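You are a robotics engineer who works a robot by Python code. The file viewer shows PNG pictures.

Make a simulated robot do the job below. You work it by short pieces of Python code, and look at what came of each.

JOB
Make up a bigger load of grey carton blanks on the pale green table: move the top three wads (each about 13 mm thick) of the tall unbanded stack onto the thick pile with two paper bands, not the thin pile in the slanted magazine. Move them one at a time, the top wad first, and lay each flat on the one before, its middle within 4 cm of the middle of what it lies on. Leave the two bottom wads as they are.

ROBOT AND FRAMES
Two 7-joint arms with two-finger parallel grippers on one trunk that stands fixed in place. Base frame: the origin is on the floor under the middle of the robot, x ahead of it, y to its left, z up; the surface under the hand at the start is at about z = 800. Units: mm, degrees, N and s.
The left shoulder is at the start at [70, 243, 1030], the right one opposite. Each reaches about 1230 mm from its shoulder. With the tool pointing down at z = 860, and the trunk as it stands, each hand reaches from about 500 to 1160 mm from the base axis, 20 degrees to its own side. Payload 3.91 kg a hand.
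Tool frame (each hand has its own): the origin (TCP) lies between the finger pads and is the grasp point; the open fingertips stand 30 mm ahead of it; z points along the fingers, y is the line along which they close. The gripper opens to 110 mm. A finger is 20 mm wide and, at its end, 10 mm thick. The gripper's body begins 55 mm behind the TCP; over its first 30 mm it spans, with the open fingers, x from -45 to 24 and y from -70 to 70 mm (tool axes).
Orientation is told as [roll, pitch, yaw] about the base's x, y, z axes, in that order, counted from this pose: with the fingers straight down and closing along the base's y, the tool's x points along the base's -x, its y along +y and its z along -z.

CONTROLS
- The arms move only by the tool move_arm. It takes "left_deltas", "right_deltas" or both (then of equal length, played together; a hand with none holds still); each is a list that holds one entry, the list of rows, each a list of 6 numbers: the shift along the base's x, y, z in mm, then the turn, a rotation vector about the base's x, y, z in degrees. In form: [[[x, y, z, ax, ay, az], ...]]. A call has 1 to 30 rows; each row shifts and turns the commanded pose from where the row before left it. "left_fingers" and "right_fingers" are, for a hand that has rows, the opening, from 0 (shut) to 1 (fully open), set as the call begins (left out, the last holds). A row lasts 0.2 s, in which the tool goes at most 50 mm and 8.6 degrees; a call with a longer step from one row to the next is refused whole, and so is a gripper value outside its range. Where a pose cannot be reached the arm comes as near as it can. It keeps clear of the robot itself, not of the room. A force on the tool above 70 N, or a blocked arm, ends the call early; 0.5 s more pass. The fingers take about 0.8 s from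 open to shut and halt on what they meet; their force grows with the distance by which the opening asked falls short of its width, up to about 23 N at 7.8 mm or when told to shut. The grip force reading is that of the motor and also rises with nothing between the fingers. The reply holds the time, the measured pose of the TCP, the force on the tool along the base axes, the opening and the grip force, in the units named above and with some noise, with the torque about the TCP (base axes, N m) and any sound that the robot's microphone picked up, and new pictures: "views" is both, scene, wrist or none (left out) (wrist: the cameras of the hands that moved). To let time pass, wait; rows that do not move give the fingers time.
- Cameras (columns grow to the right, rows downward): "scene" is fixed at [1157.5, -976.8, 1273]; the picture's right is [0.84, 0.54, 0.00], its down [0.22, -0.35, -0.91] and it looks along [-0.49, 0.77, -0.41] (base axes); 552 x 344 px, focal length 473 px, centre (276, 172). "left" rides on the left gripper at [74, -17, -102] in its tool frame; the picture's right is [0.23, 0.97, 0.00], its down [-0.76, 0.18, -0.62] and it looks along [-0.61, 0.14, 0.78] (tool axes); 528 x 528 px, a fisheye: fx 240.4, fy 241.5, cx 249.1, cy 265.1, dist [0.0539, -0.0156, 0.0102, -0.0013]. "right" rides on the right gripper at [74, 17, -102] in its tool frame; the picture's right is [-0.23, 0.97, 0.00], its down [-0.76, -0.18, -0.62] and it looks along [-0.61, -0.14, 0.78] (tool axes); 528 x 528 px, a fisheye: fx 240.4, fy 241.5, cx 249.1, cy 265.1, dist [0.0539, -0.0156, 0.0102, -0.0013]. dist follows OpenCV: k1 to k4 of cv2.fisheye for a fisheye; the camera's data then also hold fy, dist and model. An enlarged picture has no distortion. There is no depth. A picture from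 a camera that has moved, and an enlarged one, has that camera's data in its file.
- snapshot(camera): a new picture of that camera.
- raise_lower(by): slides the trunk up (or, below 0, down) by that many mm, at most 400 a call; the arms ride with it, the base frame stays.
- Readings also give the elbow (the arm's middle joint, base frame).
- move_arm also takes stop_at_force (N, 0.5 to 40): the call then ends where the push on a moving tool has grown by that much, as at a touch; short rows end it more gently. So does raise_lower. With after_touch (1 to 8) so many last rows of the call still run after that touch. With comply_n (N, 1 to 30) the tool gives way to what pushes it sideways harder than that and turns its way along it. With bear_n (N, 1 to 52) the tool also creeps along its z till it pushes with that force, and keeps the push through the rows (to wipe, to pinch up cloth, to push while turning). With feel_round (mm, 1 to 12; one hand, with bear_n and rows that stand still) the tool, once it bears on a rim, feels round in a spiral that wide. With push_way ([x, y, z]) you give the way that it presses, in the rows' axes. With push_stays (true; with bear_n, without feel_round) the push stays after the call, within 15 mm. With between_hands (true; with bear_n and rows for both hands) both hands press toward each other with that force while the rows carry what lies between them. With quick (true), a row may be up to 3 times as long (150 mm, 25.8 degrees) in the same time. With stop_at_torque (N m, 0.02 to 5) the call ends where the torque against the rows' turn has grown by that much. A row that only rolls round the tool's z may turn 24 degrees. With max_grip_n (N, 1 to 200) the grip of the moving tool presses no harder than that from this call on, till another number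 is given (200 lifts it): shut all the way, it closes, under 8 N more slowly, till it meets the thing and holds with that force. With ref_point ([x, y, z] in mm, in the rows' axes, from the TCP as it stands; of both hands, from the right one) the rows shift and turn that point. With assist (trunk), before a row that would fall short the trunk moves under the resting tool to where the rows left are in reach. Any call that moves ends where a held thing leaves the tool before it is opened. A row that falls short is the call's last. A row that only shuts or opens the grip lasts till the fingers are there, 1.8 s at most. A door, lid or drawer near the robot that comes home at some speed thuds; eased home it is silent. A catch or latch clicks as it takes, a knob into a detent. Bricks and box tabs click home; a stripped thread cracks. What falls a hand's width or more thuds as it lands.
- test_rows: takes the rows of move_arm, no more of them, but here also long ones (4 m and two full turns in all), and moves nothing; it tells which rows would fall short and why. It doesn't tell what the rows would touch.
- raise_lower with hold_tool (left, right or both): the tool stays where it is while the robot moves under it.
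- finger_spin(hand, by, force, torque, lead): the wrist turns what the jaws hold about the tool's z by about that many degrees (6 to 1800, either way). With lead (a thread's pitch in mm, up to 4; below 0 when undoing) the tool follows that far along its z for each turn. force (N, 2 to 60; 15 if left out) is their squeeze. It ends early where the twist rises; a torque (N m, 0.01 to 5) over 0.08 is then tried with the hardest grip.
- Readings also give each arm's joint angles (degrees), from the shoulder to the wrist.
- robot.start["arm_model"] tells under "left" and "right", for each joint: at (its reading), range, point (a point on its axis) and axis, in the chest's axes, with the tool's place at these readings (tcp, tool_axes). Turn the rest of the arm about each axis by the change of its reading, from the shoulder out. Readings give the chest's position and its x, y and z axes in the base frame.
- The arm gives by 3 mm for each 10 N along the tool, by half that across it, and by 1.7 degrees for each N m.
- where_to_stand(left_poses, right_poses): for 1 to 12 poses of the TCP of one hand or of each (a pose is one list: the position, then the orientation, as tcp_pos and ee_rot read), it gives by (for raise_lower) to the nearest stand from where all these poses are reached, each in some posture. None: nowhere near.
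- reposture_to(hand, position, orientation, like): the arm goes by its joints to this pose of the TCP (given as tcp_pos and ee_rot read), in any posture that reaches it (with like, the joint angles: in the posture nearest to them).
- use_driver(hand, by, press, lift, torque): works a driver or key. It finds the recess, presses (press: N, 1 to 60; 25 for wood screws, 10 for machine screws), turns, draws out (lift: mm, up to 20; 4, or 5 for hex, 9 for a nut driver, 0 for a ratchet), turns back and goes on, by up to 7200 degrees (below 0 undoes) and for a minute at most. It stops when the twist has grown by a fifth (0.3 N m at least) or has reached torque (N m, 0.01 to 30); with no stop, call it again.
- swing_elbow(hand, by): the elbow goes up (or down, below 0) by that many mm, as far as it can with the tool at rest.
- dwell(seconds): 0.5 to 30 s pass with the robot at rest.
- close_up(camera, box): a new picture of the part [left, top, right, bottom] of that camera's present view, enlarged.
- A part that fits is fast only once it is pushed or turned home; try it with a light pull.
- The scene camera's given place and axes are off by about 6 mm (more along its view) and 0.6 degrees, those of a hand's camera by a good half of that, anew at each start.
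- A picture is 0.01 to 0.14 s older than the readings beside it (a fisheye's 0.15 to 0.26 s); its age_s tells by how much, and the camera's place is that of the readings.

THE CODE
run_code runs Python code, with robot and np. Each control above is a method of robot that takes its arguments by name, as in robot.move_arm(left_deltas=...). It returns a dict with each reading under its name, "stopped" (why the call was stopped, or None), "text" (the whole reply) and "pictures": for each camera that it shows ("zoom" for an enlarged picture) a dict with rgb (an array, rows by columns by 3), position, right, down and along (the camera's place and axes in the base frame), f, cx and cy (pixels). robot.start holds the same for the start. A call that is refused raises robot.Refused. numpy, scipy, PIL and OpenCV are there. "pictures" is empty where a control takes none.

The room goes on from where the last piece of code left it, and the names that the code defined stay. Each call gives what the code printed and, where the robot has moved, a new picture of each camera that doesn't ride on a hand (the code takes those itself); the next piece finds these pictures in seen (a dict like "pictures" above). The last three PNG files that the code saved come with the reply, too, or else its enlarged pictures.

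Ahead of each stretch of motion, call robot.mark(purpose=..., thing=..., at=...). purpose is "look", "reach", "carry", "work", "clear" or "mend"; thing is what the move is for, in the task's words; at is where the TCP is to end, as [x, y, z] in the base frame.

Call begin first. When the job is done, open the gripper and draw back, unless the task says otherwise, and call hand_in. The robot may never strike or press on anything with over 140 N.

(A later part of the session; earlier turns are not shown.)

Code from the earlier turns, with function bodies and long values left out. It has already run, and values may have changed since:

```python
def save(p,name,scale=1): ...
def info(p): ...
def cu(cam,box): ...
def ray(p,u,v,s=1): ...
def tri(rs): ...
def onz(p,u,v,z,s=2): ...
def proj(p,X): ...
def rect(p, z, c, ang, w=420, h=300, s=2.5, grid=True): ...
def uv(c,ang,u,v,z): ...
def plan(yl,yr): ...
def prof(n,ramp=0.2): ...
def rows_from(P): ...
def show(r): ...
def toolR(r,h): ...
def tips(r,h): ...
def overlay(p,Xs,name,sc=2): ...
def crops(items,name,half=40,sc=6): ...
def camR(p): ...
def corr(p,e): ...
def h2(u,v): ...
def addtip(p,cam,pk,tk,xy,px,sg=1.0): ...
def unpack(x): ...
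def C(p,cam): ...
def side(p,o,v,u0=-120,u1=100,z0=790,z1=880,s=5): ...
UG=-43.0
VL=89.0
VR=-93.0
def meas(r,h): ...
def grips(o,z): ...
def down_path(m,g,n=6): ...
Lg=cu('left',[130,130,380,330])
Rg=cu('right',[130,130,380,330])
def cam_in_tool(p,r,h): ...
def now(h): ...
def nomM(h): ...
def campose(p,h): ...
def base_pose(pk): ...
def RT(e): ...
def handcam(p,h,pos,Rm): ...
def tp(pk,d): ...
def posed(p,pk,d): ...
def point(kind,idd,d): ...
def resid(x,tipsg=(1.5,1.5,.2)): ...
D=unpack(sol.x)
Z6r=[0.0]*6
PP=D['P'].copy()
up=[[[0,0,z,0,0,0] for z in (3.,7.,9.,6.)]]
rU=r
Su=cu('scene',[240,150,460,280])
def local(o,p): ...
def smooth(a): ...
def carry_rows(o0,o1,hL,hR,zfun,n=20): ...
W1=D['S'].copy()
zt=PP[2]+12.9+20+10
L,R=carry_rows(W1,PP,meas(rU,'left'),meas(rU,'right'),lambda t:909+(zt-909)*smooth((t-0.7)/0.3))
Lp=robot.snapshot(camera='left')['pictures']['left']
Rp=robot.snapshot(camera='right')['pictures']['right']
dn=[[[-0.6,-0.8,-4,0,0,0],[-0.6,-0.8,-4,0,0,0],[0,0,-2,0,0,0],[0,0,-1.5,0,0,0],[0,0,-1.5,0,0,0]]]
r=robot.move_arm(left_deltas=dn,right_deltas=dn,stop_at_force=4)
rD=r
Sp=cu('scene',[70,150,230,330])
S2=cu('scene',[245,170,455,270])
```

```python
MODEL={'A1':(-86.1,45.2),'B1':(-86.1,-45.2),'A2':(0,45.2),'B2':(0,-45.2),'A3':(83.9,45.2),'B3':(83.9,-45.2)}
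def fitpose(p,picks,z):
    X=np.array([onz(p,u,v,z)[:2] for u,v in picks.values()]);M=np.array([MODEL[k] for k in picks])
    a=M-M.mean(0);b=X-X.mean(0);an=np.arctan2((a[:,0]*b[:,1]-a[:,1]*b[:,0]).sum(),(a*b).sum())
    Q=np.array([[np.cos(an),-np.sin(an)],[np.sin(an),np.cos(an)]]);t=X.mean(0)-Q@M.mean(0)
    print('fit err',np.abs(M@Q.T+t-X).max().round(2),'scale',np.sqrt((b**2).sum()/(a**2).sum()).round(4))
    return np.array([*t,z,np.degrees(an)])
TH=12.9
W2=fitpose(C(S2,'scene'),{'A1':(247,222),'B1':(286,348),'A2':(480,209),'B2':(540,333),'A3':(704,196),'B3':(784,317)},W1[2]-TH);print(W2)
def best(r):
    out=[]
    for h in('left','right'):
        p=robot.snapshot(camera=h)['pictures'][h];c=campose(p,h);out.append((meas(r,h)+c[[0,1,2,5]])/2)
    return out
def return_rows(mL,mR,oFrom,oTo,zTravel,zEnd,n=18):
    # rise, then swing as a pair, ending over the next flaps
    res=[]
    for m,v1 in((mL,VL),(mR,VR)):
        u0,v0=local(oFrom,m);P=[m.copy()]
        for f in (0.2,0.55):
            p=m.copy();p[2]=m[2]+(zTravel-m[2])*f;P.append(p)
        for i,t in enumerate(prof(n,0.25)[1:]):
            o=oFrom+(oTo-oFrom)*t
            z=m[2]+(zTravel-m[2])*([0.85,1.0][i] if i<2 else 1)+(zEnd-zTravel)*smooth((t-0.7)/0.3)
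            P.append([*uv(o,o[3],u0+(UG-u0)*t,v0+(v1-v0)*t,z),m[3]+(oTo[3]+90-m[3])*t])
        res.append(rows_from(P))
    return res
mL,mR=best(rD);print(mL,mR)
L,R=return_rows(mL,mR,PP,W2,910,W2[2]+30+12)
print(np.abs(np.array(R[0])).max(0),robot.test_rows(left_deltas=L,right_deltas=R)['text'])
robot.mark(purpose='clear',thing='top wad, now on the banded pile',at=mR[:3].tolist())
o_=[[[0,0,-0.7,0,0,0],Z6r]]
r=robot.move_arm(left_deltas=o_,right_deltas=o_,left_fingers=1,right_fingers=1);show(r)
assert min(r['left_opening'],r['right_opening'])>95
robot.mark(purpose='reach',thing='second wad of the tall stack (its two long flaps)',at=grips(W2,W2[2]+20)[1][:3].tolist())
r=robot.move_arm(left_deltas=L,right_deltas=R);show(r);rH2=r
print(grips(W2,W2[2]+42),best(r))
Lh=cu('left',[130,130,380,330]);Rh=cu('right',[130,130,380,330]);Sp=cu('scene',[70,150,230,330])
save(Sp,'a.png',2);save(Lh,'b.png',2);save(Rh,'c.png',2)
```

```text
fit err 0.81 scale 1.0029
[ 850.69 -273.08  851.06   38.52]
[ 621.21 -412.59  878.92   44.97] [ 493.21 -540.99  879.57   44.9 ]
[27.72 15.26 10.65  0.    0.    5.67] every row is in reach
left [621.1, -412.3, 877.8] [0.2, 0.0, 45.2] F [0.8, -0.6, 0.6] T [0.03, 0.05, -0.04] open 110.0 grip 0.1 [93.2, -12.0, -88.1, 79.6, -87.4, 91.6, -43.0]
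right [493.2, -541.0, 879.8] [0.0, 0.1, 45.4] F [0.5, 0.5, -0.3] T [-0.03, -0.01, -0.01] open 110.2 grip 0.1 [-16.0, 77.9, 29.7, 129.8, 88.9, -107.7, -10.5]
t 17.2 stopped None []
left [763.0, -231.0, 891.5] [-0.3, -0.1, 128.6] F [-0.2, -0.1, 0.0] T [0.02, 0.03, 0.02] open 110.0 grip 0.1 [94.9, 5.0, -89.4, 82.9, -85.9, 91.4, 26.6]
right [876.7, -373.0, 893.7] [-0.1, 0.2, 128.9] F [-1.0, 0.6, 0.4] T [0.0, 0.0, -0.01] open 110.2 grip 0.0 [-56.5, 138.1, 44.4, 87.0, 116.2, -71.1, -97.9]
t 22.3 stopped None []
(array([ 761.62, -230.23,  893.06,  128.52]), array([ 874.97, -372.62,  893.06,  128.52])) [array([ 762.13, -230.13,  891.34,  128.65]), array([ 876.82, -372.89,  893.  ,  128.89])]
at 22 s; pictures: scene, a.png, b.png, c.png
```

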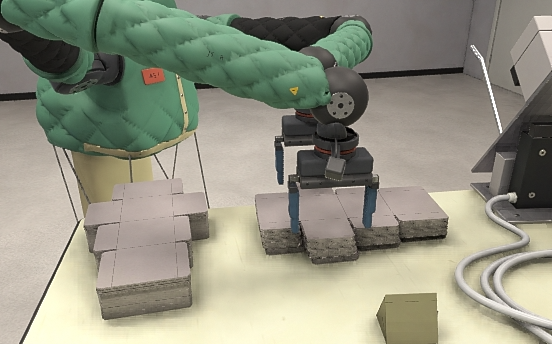

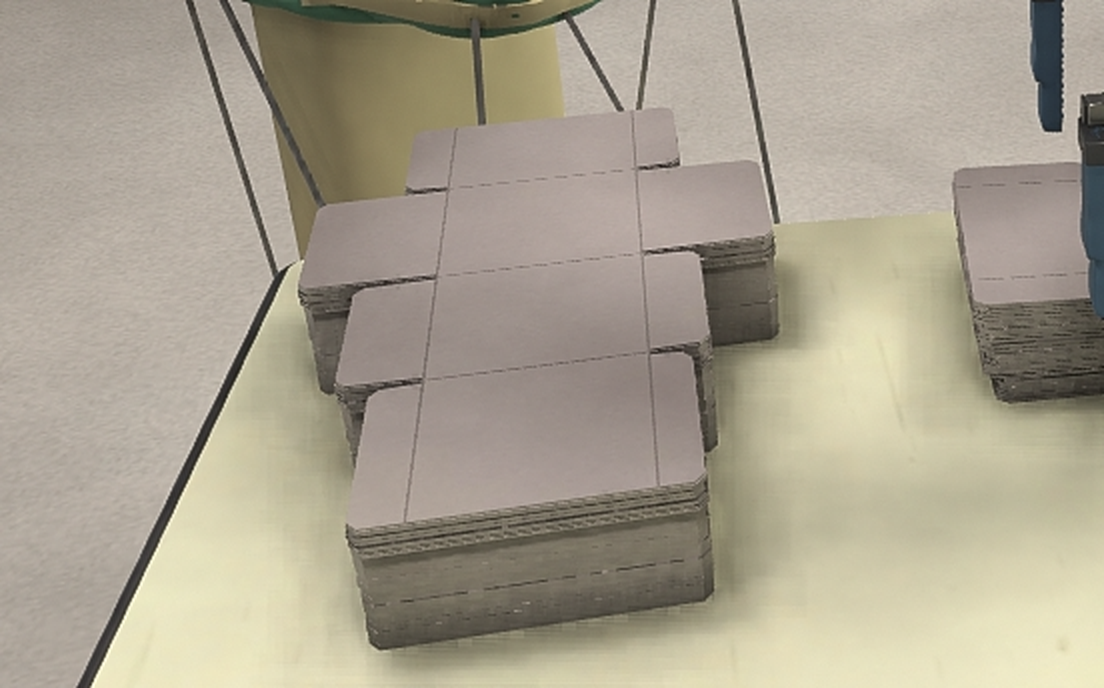

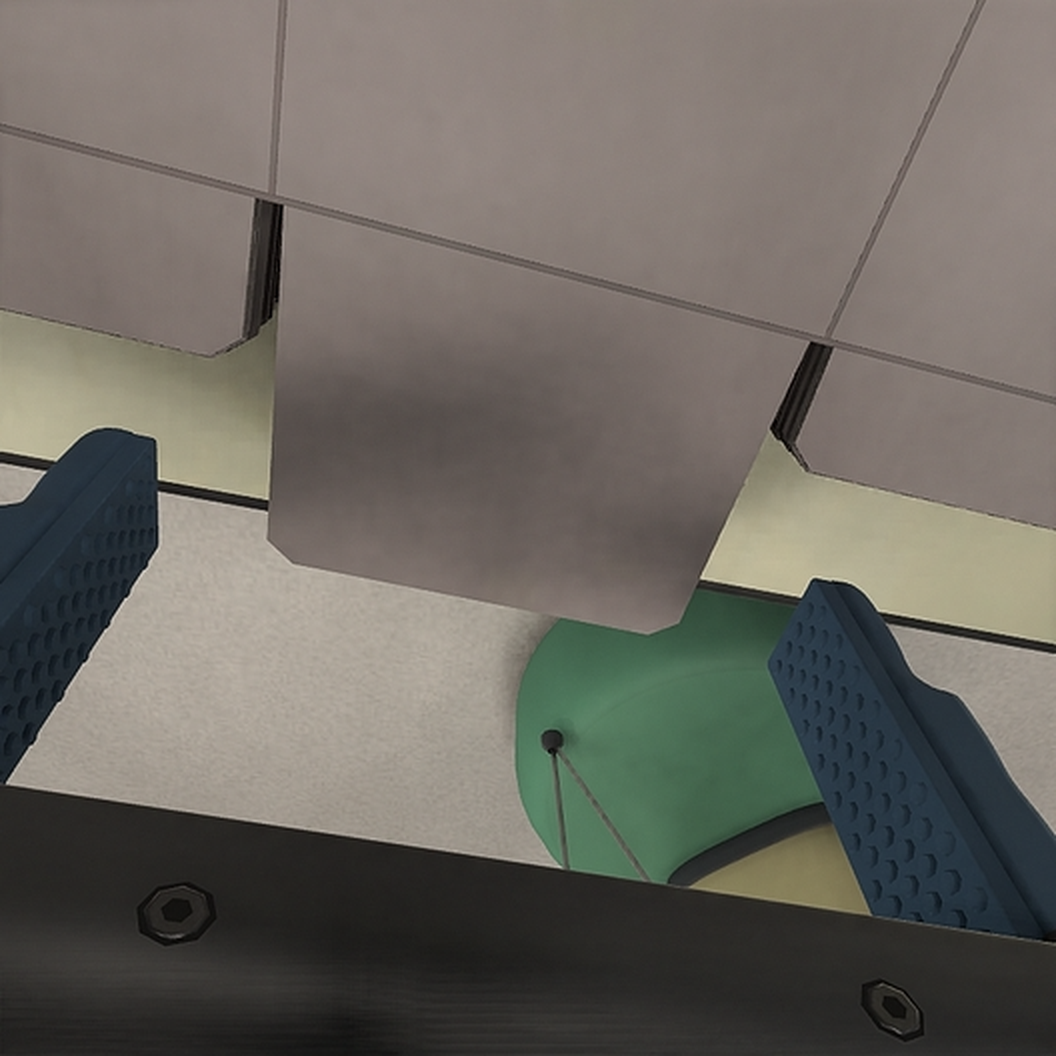

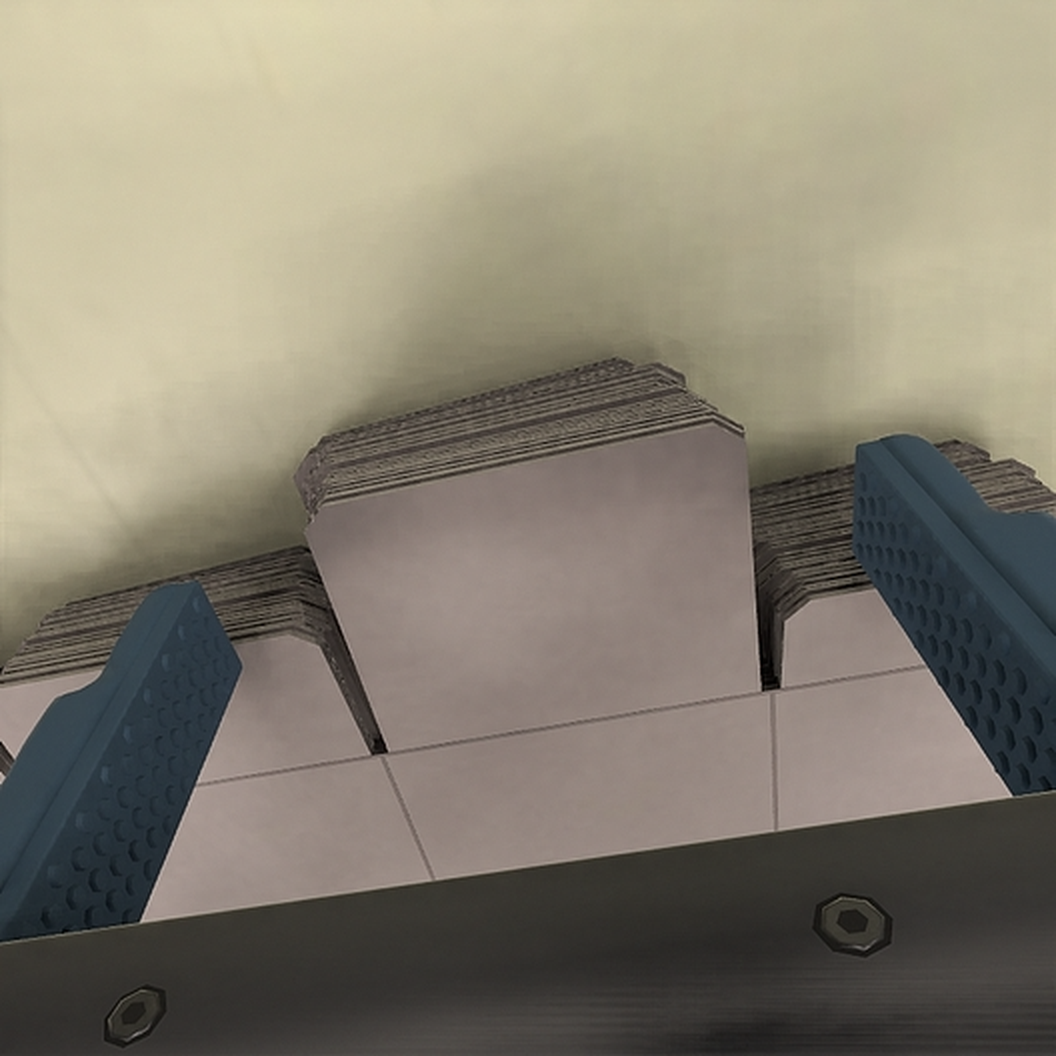

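```python
def rel(p,h,px2,px1):
    # wad pose from crease crossings 2 and 1 seen by a hand camera; returns step to the grip pose
    c=campose(p,h);q=corr(handcam(p,h,c[:3],RT(c[3:])),D[h])
    z=850.;a=onz(q,*px2,z);b=onz(q,*px1,z);k=86.08/np.linalg.norm(a-b)
    a=q['position']+(a-q['position'])*k;b=q['position']+(b-q['position'])*k
    an=np.degrees(np.arctan2(*(a-b)[[1,0]]));sg=1 if h=='left' else -1
    o=np.array([*uv(a,an,0,-sg*45.22,a[2]),an])
    g=grips(o,o[2]+20)[0 if h=='left' else 1]
    return o,g-c[[0,1,2,5]]
print(rel(Lg,'left',(241,237),(862,392)),rel(Rg,'right',(363,834),(794,766)))
oL,dL=rel(Lh,'left',(273,197),(827,340));oR,dR=rel(Rh,'right',(381,755),(773,691));print(oL,dL,oR,dR)
bL,bR=best(rH2);gL,gR=grips(W2,W2[2]+20);print(gL-bL,gR-bR)
P1=fitpose(C(Sp,'scene'),{'A1':(637,168),'B1':(446,188),'A2':(643,250),'B2':(437,275),'A3':(649,352),'B3':(422,378)},PP[2]+TH);print(P1,PP)
```

```text
(array([ 850.85, -271.  ,  863.77,   39.62]), array([-0.72, -0.09, -1.43, -0.07])) (array([ 851.01, -272.06,  862.65,   39.61]), array([0.21, 0.17, 1.39, 0.22]))
[ 850.95 -273.27  850.97   38.63] [  0.54  -1.33 -20.21  -0.06] [ 851.78 -274.88  851.23   38.71] [ -0.55  -1.56 -21.08  -0.17]
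[ -0.5   -0.1  -20.28  -0.13] [ -1.85   0.27 -21.95  -0.37]
fit err 1.39 scale 1.0045
[ 589.47 -504.65  857.39  -44.79] [ 589.26 -503.87  844.49  -44.87]
at 22 s; pictures: none, as the robot has not moved
```

```python
def pick(dL,dR,W,name,target,lift):
    z=np.zeros(4)
    r=robot.move_arm(left_deltas=rows_from(down_path(z,dL,4)),right_deltas=rows_from(down_path(z,dR,4)),stop_at_force=8);show(r)
    assert r['stopped'] is None
    bL,bR=best(r);eL,eR=W[2]+20-bL[2],W[2]+20-bR[2];print('height errors',eL,eR)
    assert max(abs(eL),abs(eR))<3.5
    cl=lambda e:[[[0,0,float(0.6*e) if abs(e)>1 else 0.,0,0,0],Z6r,Z6r]]
    r=robot.move_arm(left_deltas=cl(eL),right_deltas=cl(eR),left_fingers=0,right_fingers=0);show(r)
    assert all(78<r[h+'_opening']<84 for h in('left','right'))
    robot.mark(purpose='carry',thing=name,at=target)
    up=[[[0,0,float(z),0,0,0] for z in np.diff(prof(5,0.4))*lift]]
    r=robot.move_arm(left_deltas=up,right_deltas=up);show(r)
    return r
rU=pick(np.array([0.2,-0.9,-20.2,-0.1]),np.array([-1.0,-0.9,-21.3,-0.25]),W2,'second wad, onto the first on the banded pile',uv(PP,PP[3],UG,VR,PP[2]+2*TH+20).tolist(),40)
Su=cu('scene',[240,150,460,280]);save(Su,'a.png',2)
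```

```text
left [761.8, -231.6, 872.2] [-0.3, -0.1, 128.7] F [-0.4, -0.2, 0.9] T [0.02, 0.02, 0.01] open 110.0 grip 0.1 [93.9, 5.1, -90.2, 83.1, -86.9, 90.5, 26.7]
right [874.7, -373.9, 872.6] [-0.1, 0.2, 128.9] F [0.1, 0.1, -0.3] T [0.06, 0.02, 0.01] open 110.2 grip 0.1 [-57.7, 138.0, 43.9, 87.4, 115.4, -69.5, -97.6]
t 23.8 stopped None []
height errors -0.7030401670360789 -0.5427888390015596
left [763.4, -229.8, 871.7] [-0.3, -0.2, 128.6] F [1.2, -2.5, 0.2] T [-0.03, -0.02, -0.02] open 81.7 grip 23.3 [93.9, 5.1, -90.2, 83.1, -86.8, 90.5, 26.7]
right [874.0, -371.8, 871.2] [0.0, -0.1, 128.3] F [0.3, 2.7, 0.7] T [0.0, -0.22, -0.14] open 81.8 grip 22.8 [-57.7, 138.0, 43.9, 87.4, 115.6, -69.6, -97.1]
t 24.9 stopped None []
left [761.1, -230.3, 910.7] [0.2, 0.0, 128.9] F [2.0, -0.9, -1.1] T [0.06, -0.08, 0.13] open 81.7 grip 22.5 [95.8, 5.1, -88.5, 83.0, -85.0, 92.3, 26.9]
right [874.7, -371.5, 911.7] [0.0, 0.0, 128.6] F [-1.2, 0.6, -3.6] T [-0.31, 0.15, 0.01] open 81.8 grip 23.2 [-55.4, 138.1, 44.7, 87.0, 116.8, -72.6, -97.8]
t 27.1 stopped None []
at 27 s; pictures: scene, a.png
```

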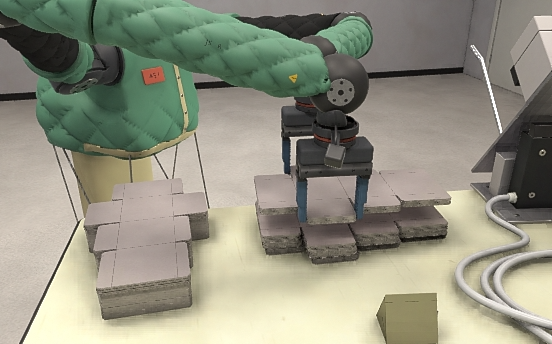

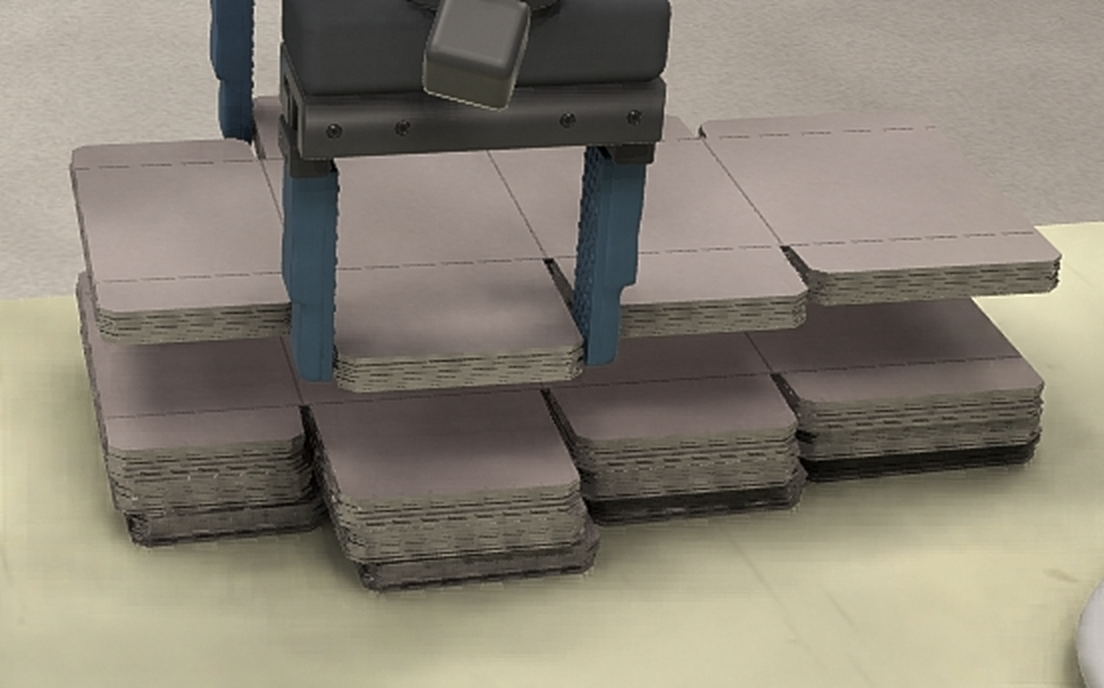

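```python
def carry_place(W,rU,ztop,z0):
    bL,bR=best(rU);tgt=PP+np.array([-0.8,-1.0,0,0]);zt=ztop+TH+20+9
    L,R=carry_rows(W,tgt,bL,bR,lambda t:z0+(zt-z0)*smooth((t-0.7)/0.3))
    tx=robot.test_rows(left_deltas=L,right_deltas=R)['text'];print(tx);assert tx.startswith('every')
    r=robot.move_arm(left_deltas=L,right_deltas=R);show(r);assert r['stopped'] is None
    assert all(78<r[h+'_opening']<84 for h in('left','right'))
    bL,bR=best(r);gL,gR=grips(PP,zt);e=((gL-bL)+(gR-bR))/2;print('off',e);assert np.abs(e).max()<6
    ex,ey=(float(a) if abs(a)>1 else 0. for a in e[:2])
    dn=[[[ex/2,ey/2,-3.5,0,0,0],[ex/2,ey/2,-3.5,0,0,0],[0,0,-2,0,0,0],[0,0,-1.5,0,0,0],[0,0,-1.5,0,0,0]]]
    r=robot.move_arm(left_deltas=dn,right_deltas=dn,stop_at_force=4);show(r)
    return r
rD=carry_place(W2,rU,PP[2]+TH,911)
Sp=cu('scene',[70,150,230,330]);save(Sp,'a.png',2)
S3=cu('scene',[245,170,455,270]);save(S3,'b.png',2)
rect(C(S3,'scene'),W1[2]-2*TH,W1,W1[3]).save('c.png')
```

```text
every row is in reach
left [620.6, -412.6, 899.3] [0.4, 0.2, 45.0] F [-4.2, -3.2, -3.0] T [0.1, 0.12, 0.15] open 81.7 grip 23.2 [94.4, -12.0, -87.0, 79.3, -86.3, 92.7, -43.4]
right [492.4, -541.7, 900.6] [0.5, -0.6, 45.1] F [2.9, 3.5, -3.0] T [0.12, 0.0, -0.14] open 81.8 grip 22.9 [-15.8, 78.6, 31.8, 129.5, 91.2, -108.4, -10.0]
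t 31.7 stopped None []
off [ 0.28  1.91 -0.75  0.04]
left [619.9, -411.6, 896.8] [0.4, 0.3, 45.0] F [-3.0, -3.9, -3.0] T [-0.25, -0.21, 0.05] open 81.7 grip 22.7 [94.2, -11.9, -87.1, 79.6, -86.4, 92.5, -43.3]
right [492.3, -540.6, 897.4] [0.6, -0.7, 45.1] F [2.4, 2.8, -1.8] T [0.41, 0.35, -0.05] open 81.8 grip 23.3 [-15.8, 78.2, 31.6, 129.7, 91.0, -108.3, -10.1]
t 32.7 stopped stopped in row 3 (left hand): the force on the tool changed by as much as was asked; the commanded pose now lies on the row's line, as far along as the tool got []
at 33 s; pictures: scene, a.png, b.png, c.png
```

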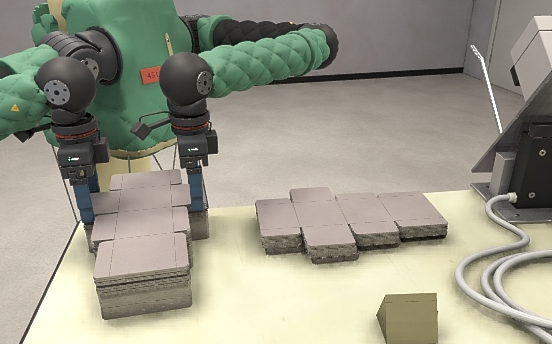

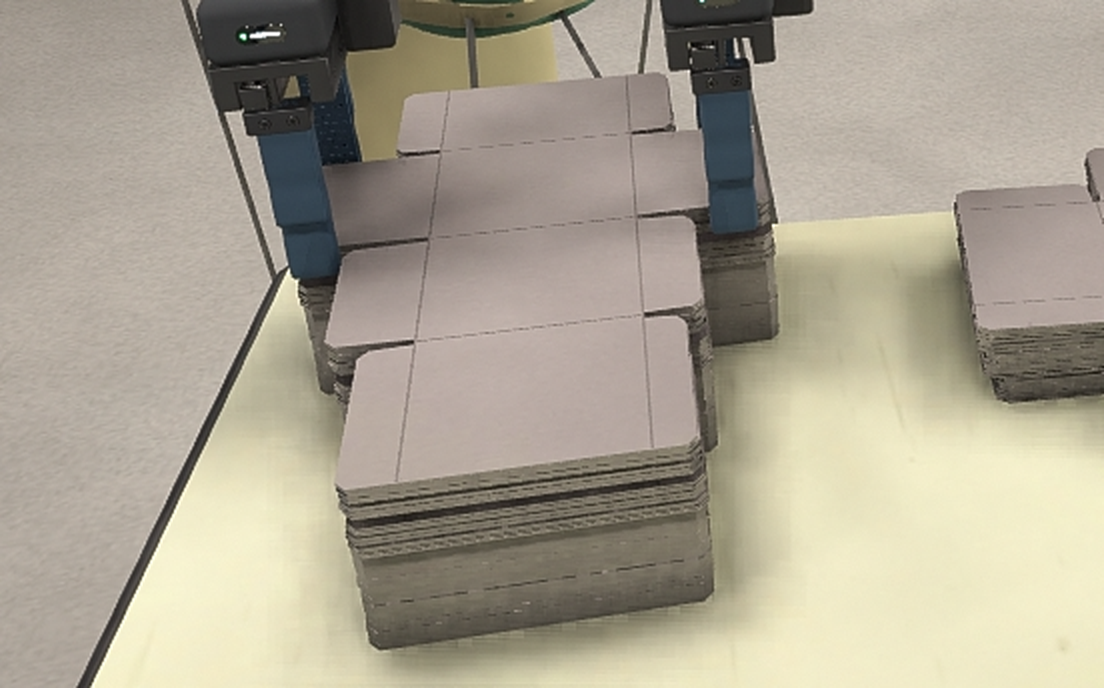

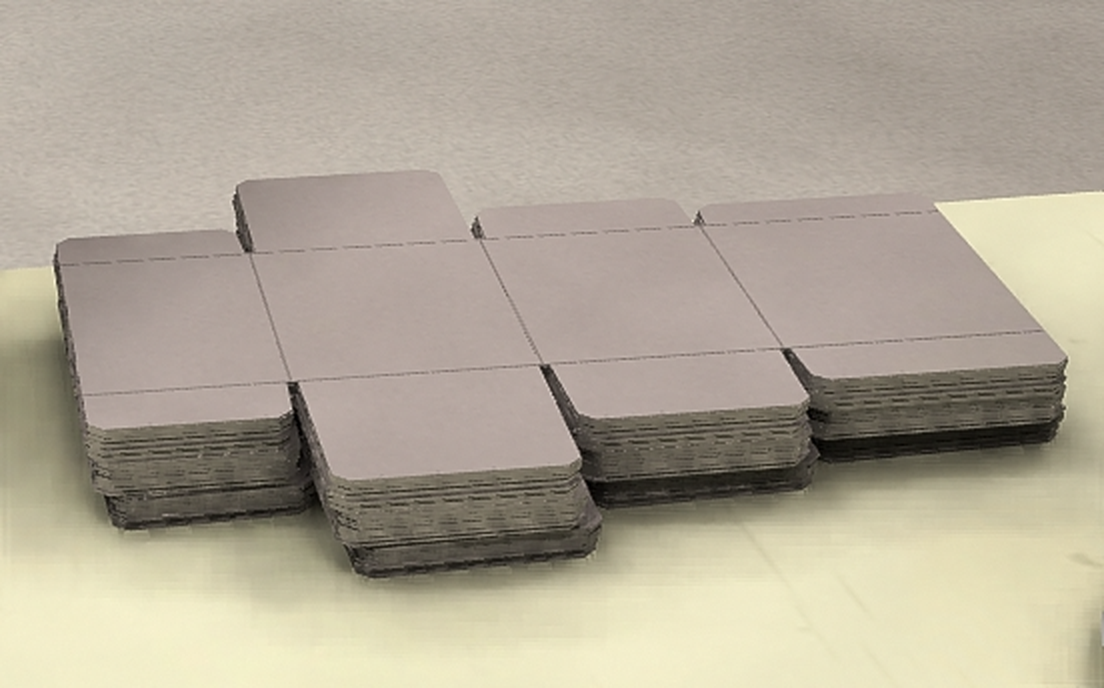

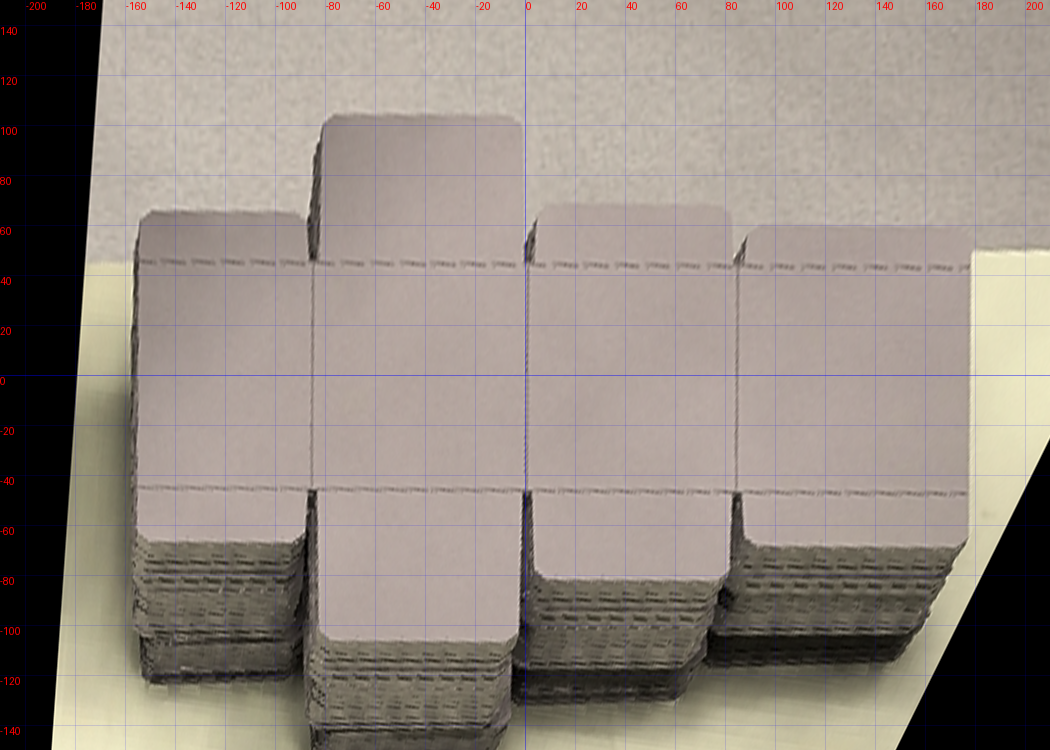

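```python
dn=[[[0,0,-2.5,0,0,0],[0,0,-2.5,0,0,0],[0,0,-1.8,0,0,0],Z6r,Z6r]]
r=robot.move_arm(left_deltas=dn,right_deltas=dn,stop_at_force=10);show(r);rD=r
Sp=cu('scene',[70,150,230,330]);save(Sp,'a.png',2)
W3=fitpose(C(S3,'scene'),{'A1':(250,253),'B1':(290,380),'A2':(481,240),'B2':(543,364),'A3':(701,224),'B3':(783,347)},W1[2]-2*TH);print(W3)
```

```text
left [621.5, -412.2, 892.0] [-0.3, 0.1, 44.9] F [-4.8, 2.1, 3.1] T [-0.23, -0.32, 0.09] open 81.7 grip 22.8 [93.9, -11.7, -87.5, 79.9, -87.0, 91.8, -43.3]
right [491.7, -538.8, 890.9] [-0.2, -1.1, 44.9] F [3.2, 0.4, -1.4] T [0.34, -0.06, -0.18] open 81.8 grip 23.2 [-16.1, 77.5, 31.5, 130.1, 89.6, -107.9, -10.1]
t 33.9 stopped None []
fit err 0.95 scale 0.9999
[ 851.13 -271.38  838.16   39.06]
at 34 s; pictures: scene, a.png
```

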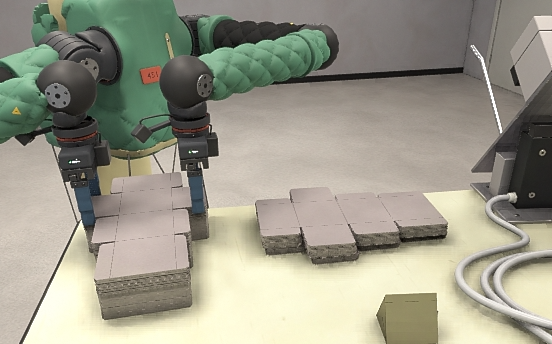

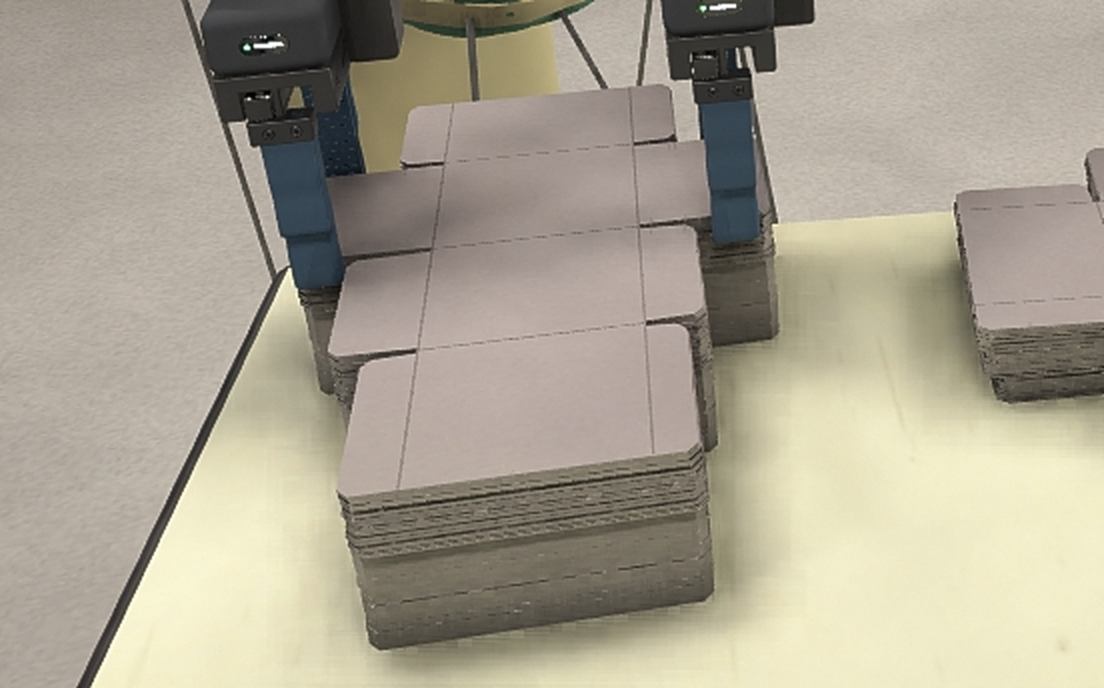

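```python
mL,mR=best(rD)
robot.mark(purpose='clear',thing='second wad, now on the banded pile',at=mR[:3].tolist())
r=robot.move_arm(left_deltas=[[Z6r,Z6r]],right_deltas=[[Z6r,Z6r]],left_fingers=1,right_fingers=1);show(r)
assert min(r['left_opening'],r['right_opening'])>95
mL,mR=best(r)
L,R=return_rows(mL,mR,PP,W3,922,W3[2]+30+12)
tx=robot.test_rows(left_deltas=L,right_deltas=R)['text'];print(np.abs(np.array(R[0])).max(0),tx);assert tx.startswith('every')
robot.mark(purpose='reach',thing='third wad of the tall stack (its two long flaps)',at=grips(W3,W3[2]+20)[1][:3].tolist())
r=robot.move_arm(left_deltas=L,right_deltas=R);show(r);rH3=r
print(grips(W3,W3[2]+42),best(r))
Lh=cu('left',[130,130,380,330]);Rh=cu('right',[130,130,380,330]);Sp=cu('scene',[70,150,230,330])
save(Sp,'a.png',2);save(Lh,'b.png',2);save(Rh,'c.png',2)
```

```text
left [620.1, -412.4, 891.5] [-0.1, 0.1, 44.9] F [0.6, -0.3, -0.3] T [-0.01, -0.01, -0.01] open 109.8 grip 0.1 [93.9, -11.8, -87.4, 79.8, -86.9, 91.9, -43.5]
right [491.4, -540.8, 891.8] [0.0, -1.3, 44.8] F [0.5, -0.1, 0.3] T [0.02, 0.01, 0.0] open 109.6 grip 0.1 [-16.0, 77.1, 31.7, 130.0, 89.7, -108.1, -10.2]
t 35.8 stopped None []
[27.87 15.52 12.72  0.    0.    5.71] every row is in reach
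left [762.3, -227.5, 878.1] [0.1, -0.3, 129.3] F [0.4, 0.3, 0.1] T [0.0, -0.02, -0.01] open 109.8 grip 0.1 [94.3, 5.4, -90.0, 83.2, -86.1, 90.8, 27.1]
right [877.3, -369.9, 880.3] [0.1, 0.0, 129.5] F [0.1, 0.3, -0.1] T [0.05, -0.02, 0.03] open 109.6 grip 0.1 [-57.5, 138.4, 44.4, 86.7, 115.9, -70.5, -98.4]
t 41.0 stopped None []
(array([ 761.66, -229.36,  880.16,  129.06]), array([ 876.34, -370.69,  880.16,  129.06])) [array([ 762.32, -227.3 ,  877.72,  129.37]), array([ 878.15, -369.68,  880.05,  129.49])]
at 41 s; pictures: scene, a.png, b.png, c.png
```

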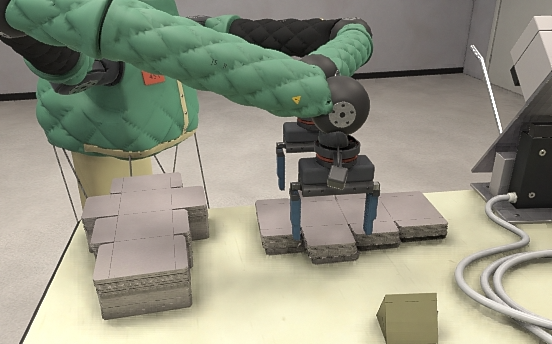

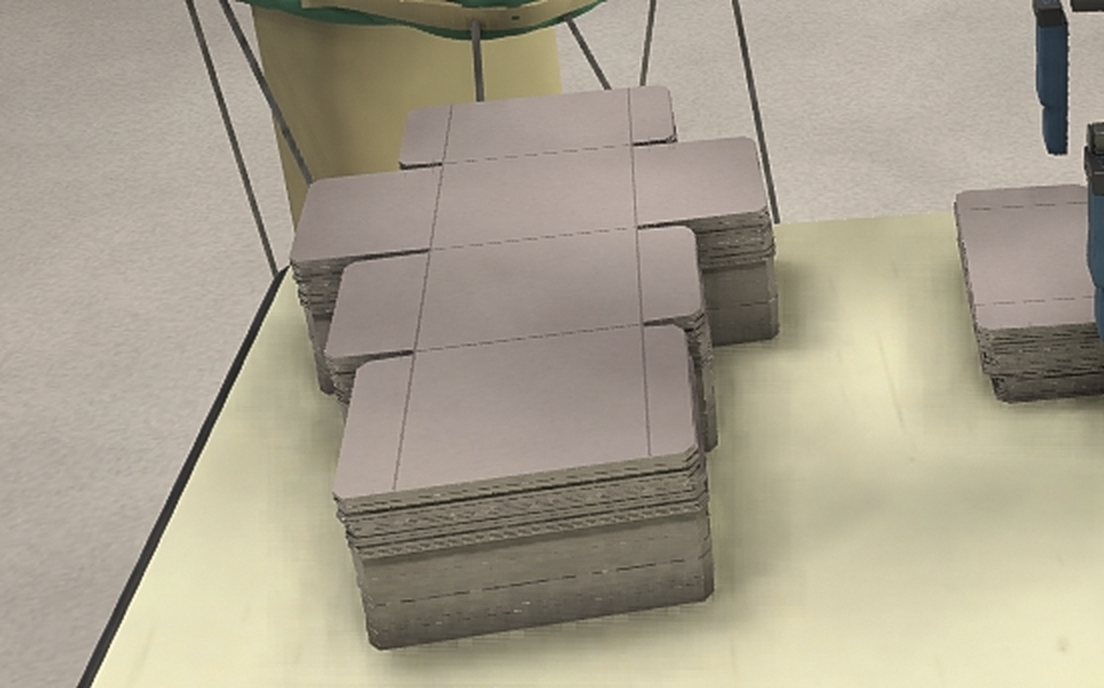

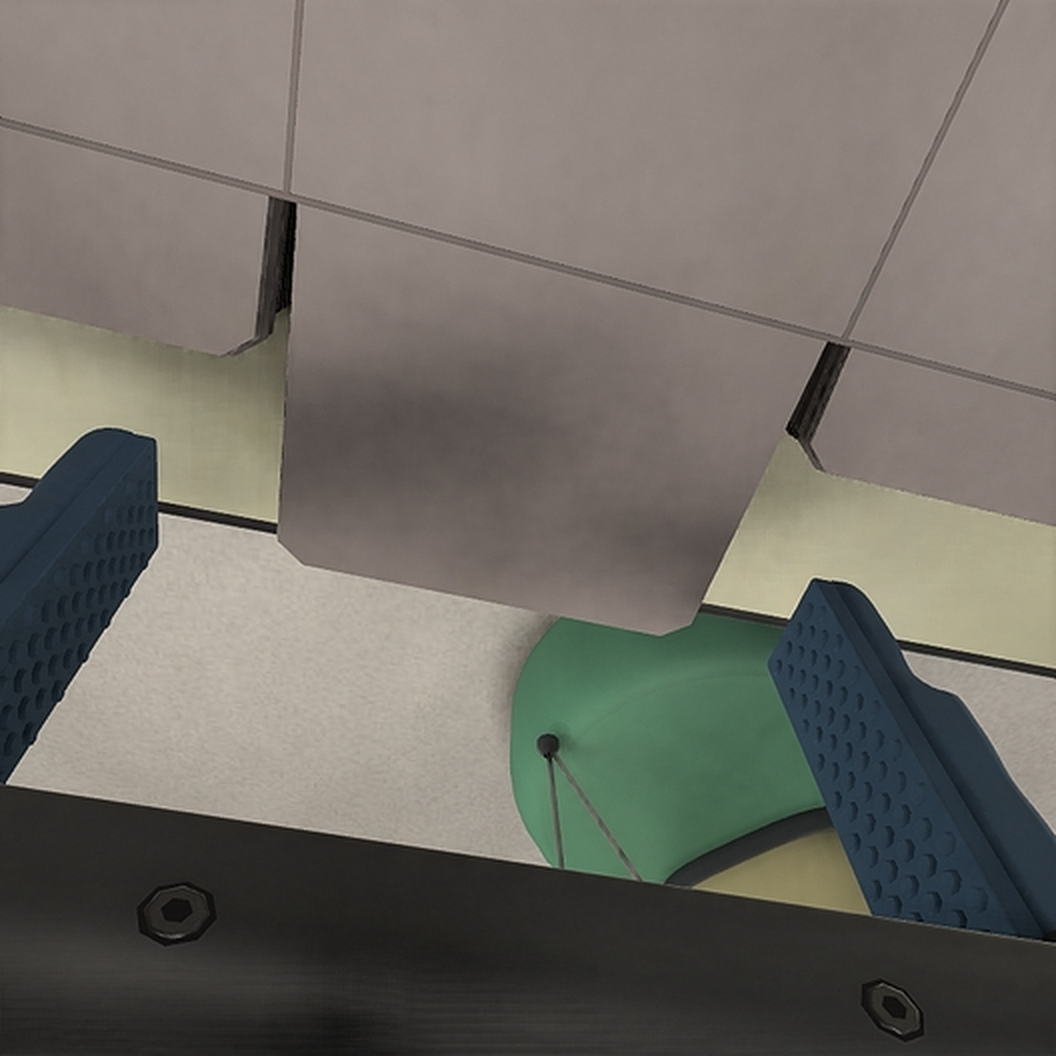

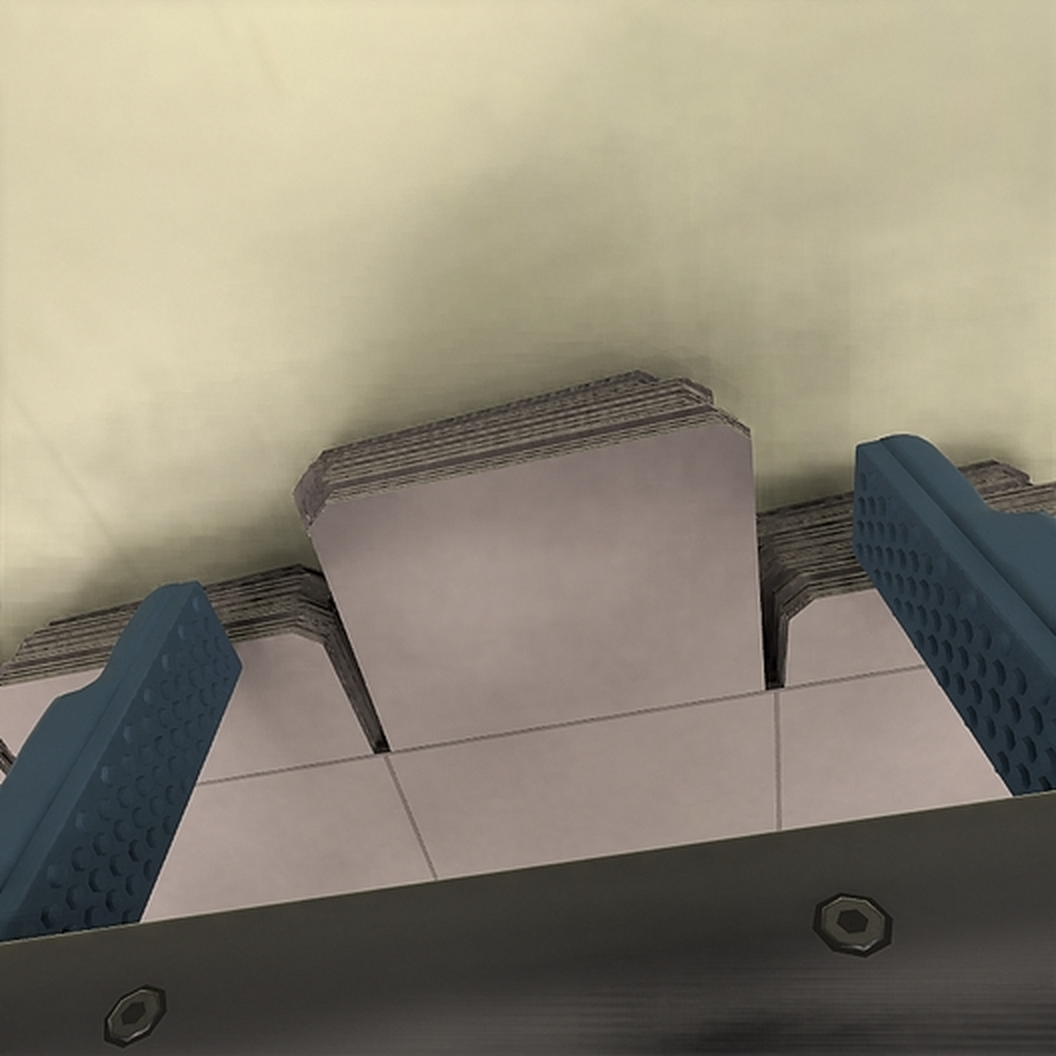

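```python
P2=fitpose(C(Sp,'scene'),{'A1':(632,145),'B1':(442,164),'A2':(637,226),'B2':(430,249),'A3':(643,324),'B3':(414,350)},PP[2]+2*TH);print(P2)
oL,dL=rel(Lh,'left',(288,195),(845,340));oR,dR=rel(Rh,'right',(385,754),(777,691));print(oL,dL,oR,dR)
bL,bR=best(rH3);gL,gR=grips(W3,W3[2]+20);print(gL-bL,gR-bR)
assert np.abs(dL-(gL-bL)).max()<2.5 and np.abs(dR-(gR-bR)).max()<2.5
rU=pick(0.6*dL+0.4*(gL-bL),0.6*dR+0.4*(gR-bR),W3,'third wad, onto the second on the banded pile',uv(PP,PP[3],UG,VR,PP[2]+3*TH+20).tolist(),63)
Su=cu('scene',[240,150,460,280]);save(Su,'a.png',2)
```

```text
fit err 0.72 scale 0.9995
[ 588.18 -504.97  870.29  -45.03]
[ 851.15 -272.31  838.22   39.27] [ -0.82  -3.51 -19.13  -0.18] [ 852.16 -272.28  838.54   38.89] [ -1.92  -2.2  -21.26  -0.59]
[ -0.66  -2.06 -19.57  -0.32] [ -1.81  -1.   -21.89  -0.43]
left [762.9, -231.3, 858.8] [0.2, -0.3, 129.3] F [-0.1, 0.5, -0.1] T [0.01, 0.02, 0.04] open 109.8 grip 0.1 [93.3, 5.0, -90.8, 82.9, -87.0, 89.8, 27.1]
right [876.6, -371.9, 857.5] [0.2, 0.0, 129.0] F [-0.2, 0.6, -0.7] T [0.0, 0.01, -0.01] open 109.6 grip 0.0 [-58.7, 138.3, 43.9, 87.1, 115.2, -68.9, -97.7]
t 42.4 stopped None []
height errors -0.9094718194265852 1.4911267562091552
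left [763.1, -231.4, 859.1] [0.2, -0.1, 129.1] F [-0.9, 1.1, 2.6] T [-0.02, -0.1, -0.06] open 82.1 grip 22.9 [93.3, 5.1, -90.7, 83.1, -87.1, 89.6, 26.9]
right [876.3, -371.5, 857.7] [0.2, -0.1, 128.6] F [2.3, -1.5, -0.3] T [0.07, -0.09, 0.05] open 82.0 grip 22.7 [-58.7, 138.3, 43.9, 87.1, 115.3, -68.9, -97.4]
t 44.2 stopped None []
left [763.0, -230.2, 920.0] [0.2, 0.2, 129.0] F [0.9, -2.5, -1.3] T [-0.28, 0.07, -0.14] open 82.1 grip 22.9 [96.5, 5.0, -88.1, 82.5, -84.3, 92.7, 26.7]
right [875.6, -371.1, 920.2] [0.1, -0.3, 128.7] F [-1.4, 2.0, -3.4] T [0.0, 0.03, -0.1] open 82.0 grip 22.9 [-54.9, 138.1, 45.1, 86.5, 117.3, -73.5, -98.3]
t 45.6 stopped None []
at 46 s; pictures: scene, a.png
```

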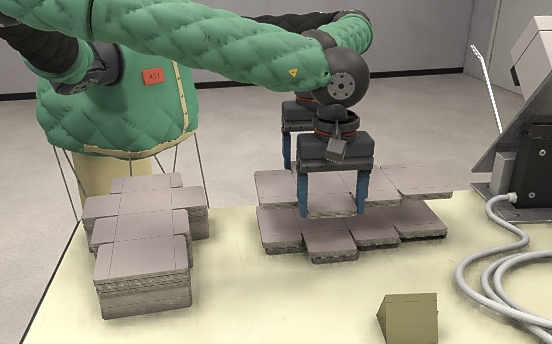

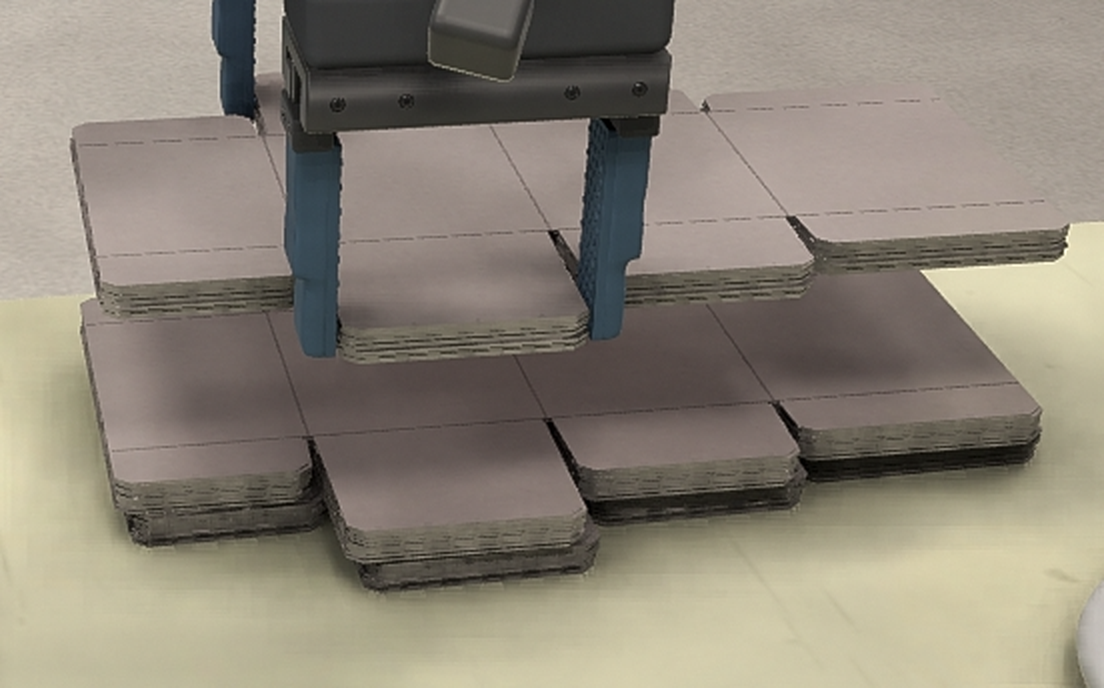

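```python
ztop=PP[2]+2*TH;z0=920;zt=ztop+TH+20+9
bL,bR=best(rU);tgt=PP+np.array([-0.8,-0.3,0,0])
L,R=carry_rows(W3,tgt,bL,bR,lambda t:z0+(zt-z0)*smooth((t-0.7)/0.3))
tx=robot.test_rows(left_deltas=L,right_deltas=R)['text'];print(tx);assert tx.startswith('every')
r=robot.move_arm(left_deltas=L,right_deltas=R);show(r);assert r['stopped'] is None
assert all(78<r[h+'_opening']<84 for h in('left','right'))
bL,bR=best(r);gL,gR=grips(PP,zt-9);e=((gL-bL)+(gR-bR))/2;print('off',e);assert np.abs(e[:2]).max()<5 and -13<e[2]<-5
dn=[[[0,0,float(e[2]*f),0,0,0] for f in(0.35,0.3,0.2,0.15)]+[Z6r,Z6r]]
r=robot.move_arm(left_deltas=dn,right_deltas=dn,stop_at_force=10);show(r);rD=r
Sp=cu('scene',[70,150,230,330]);save(Sp,'a.png',2)
```

```text
every row is in reach
left [619.8, -411.5, 913.7] [0.5, 0.1, 44.9] F [-4.2, -2.0, -1.4] T [-0.05, 0.16, -0.13] open 82.1 grip 22.8 [95.4, -12.0, -86.1, 79.3, -85.4, 93.6, -43.5]
right [489.8, -539.0, 915.5] [0.4, -0.3, 44.9] F [4.7, 0.5, -3.8] T [0.08, 0.1, -0.26] open 82.0 grip 23.4 [-13.7, 79.4, 31.8, 129.6, 93.2, -109.9, -8.8]
t 50.1 stopped None []
off [  2.98   0.59 -10.86   0.25]
left [617.9, -411.5, 904.2] [0.1, -0.5, 45.0] F [-3.7, -1.2, 2.7] T [-0.1, -0.3, -0.12] open 82.1 grip 23.2 [95.1, -12.0, -86.8, 79.6, -86.2, 93.1, -43.2]
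right [490.3, -539.1, 904.7] [0.0, -0.7, 44.9] F [1.7, -0.7, -0.6] T [0.2, -0.15, -0.24] open 82.0 grip 23.2 [-14.2, 78.5, 31.3, 129.8, 91.6, -109.2, -9.4]
t 51.4 stopped None []
at 51 s; pictures: scene, a.png
```

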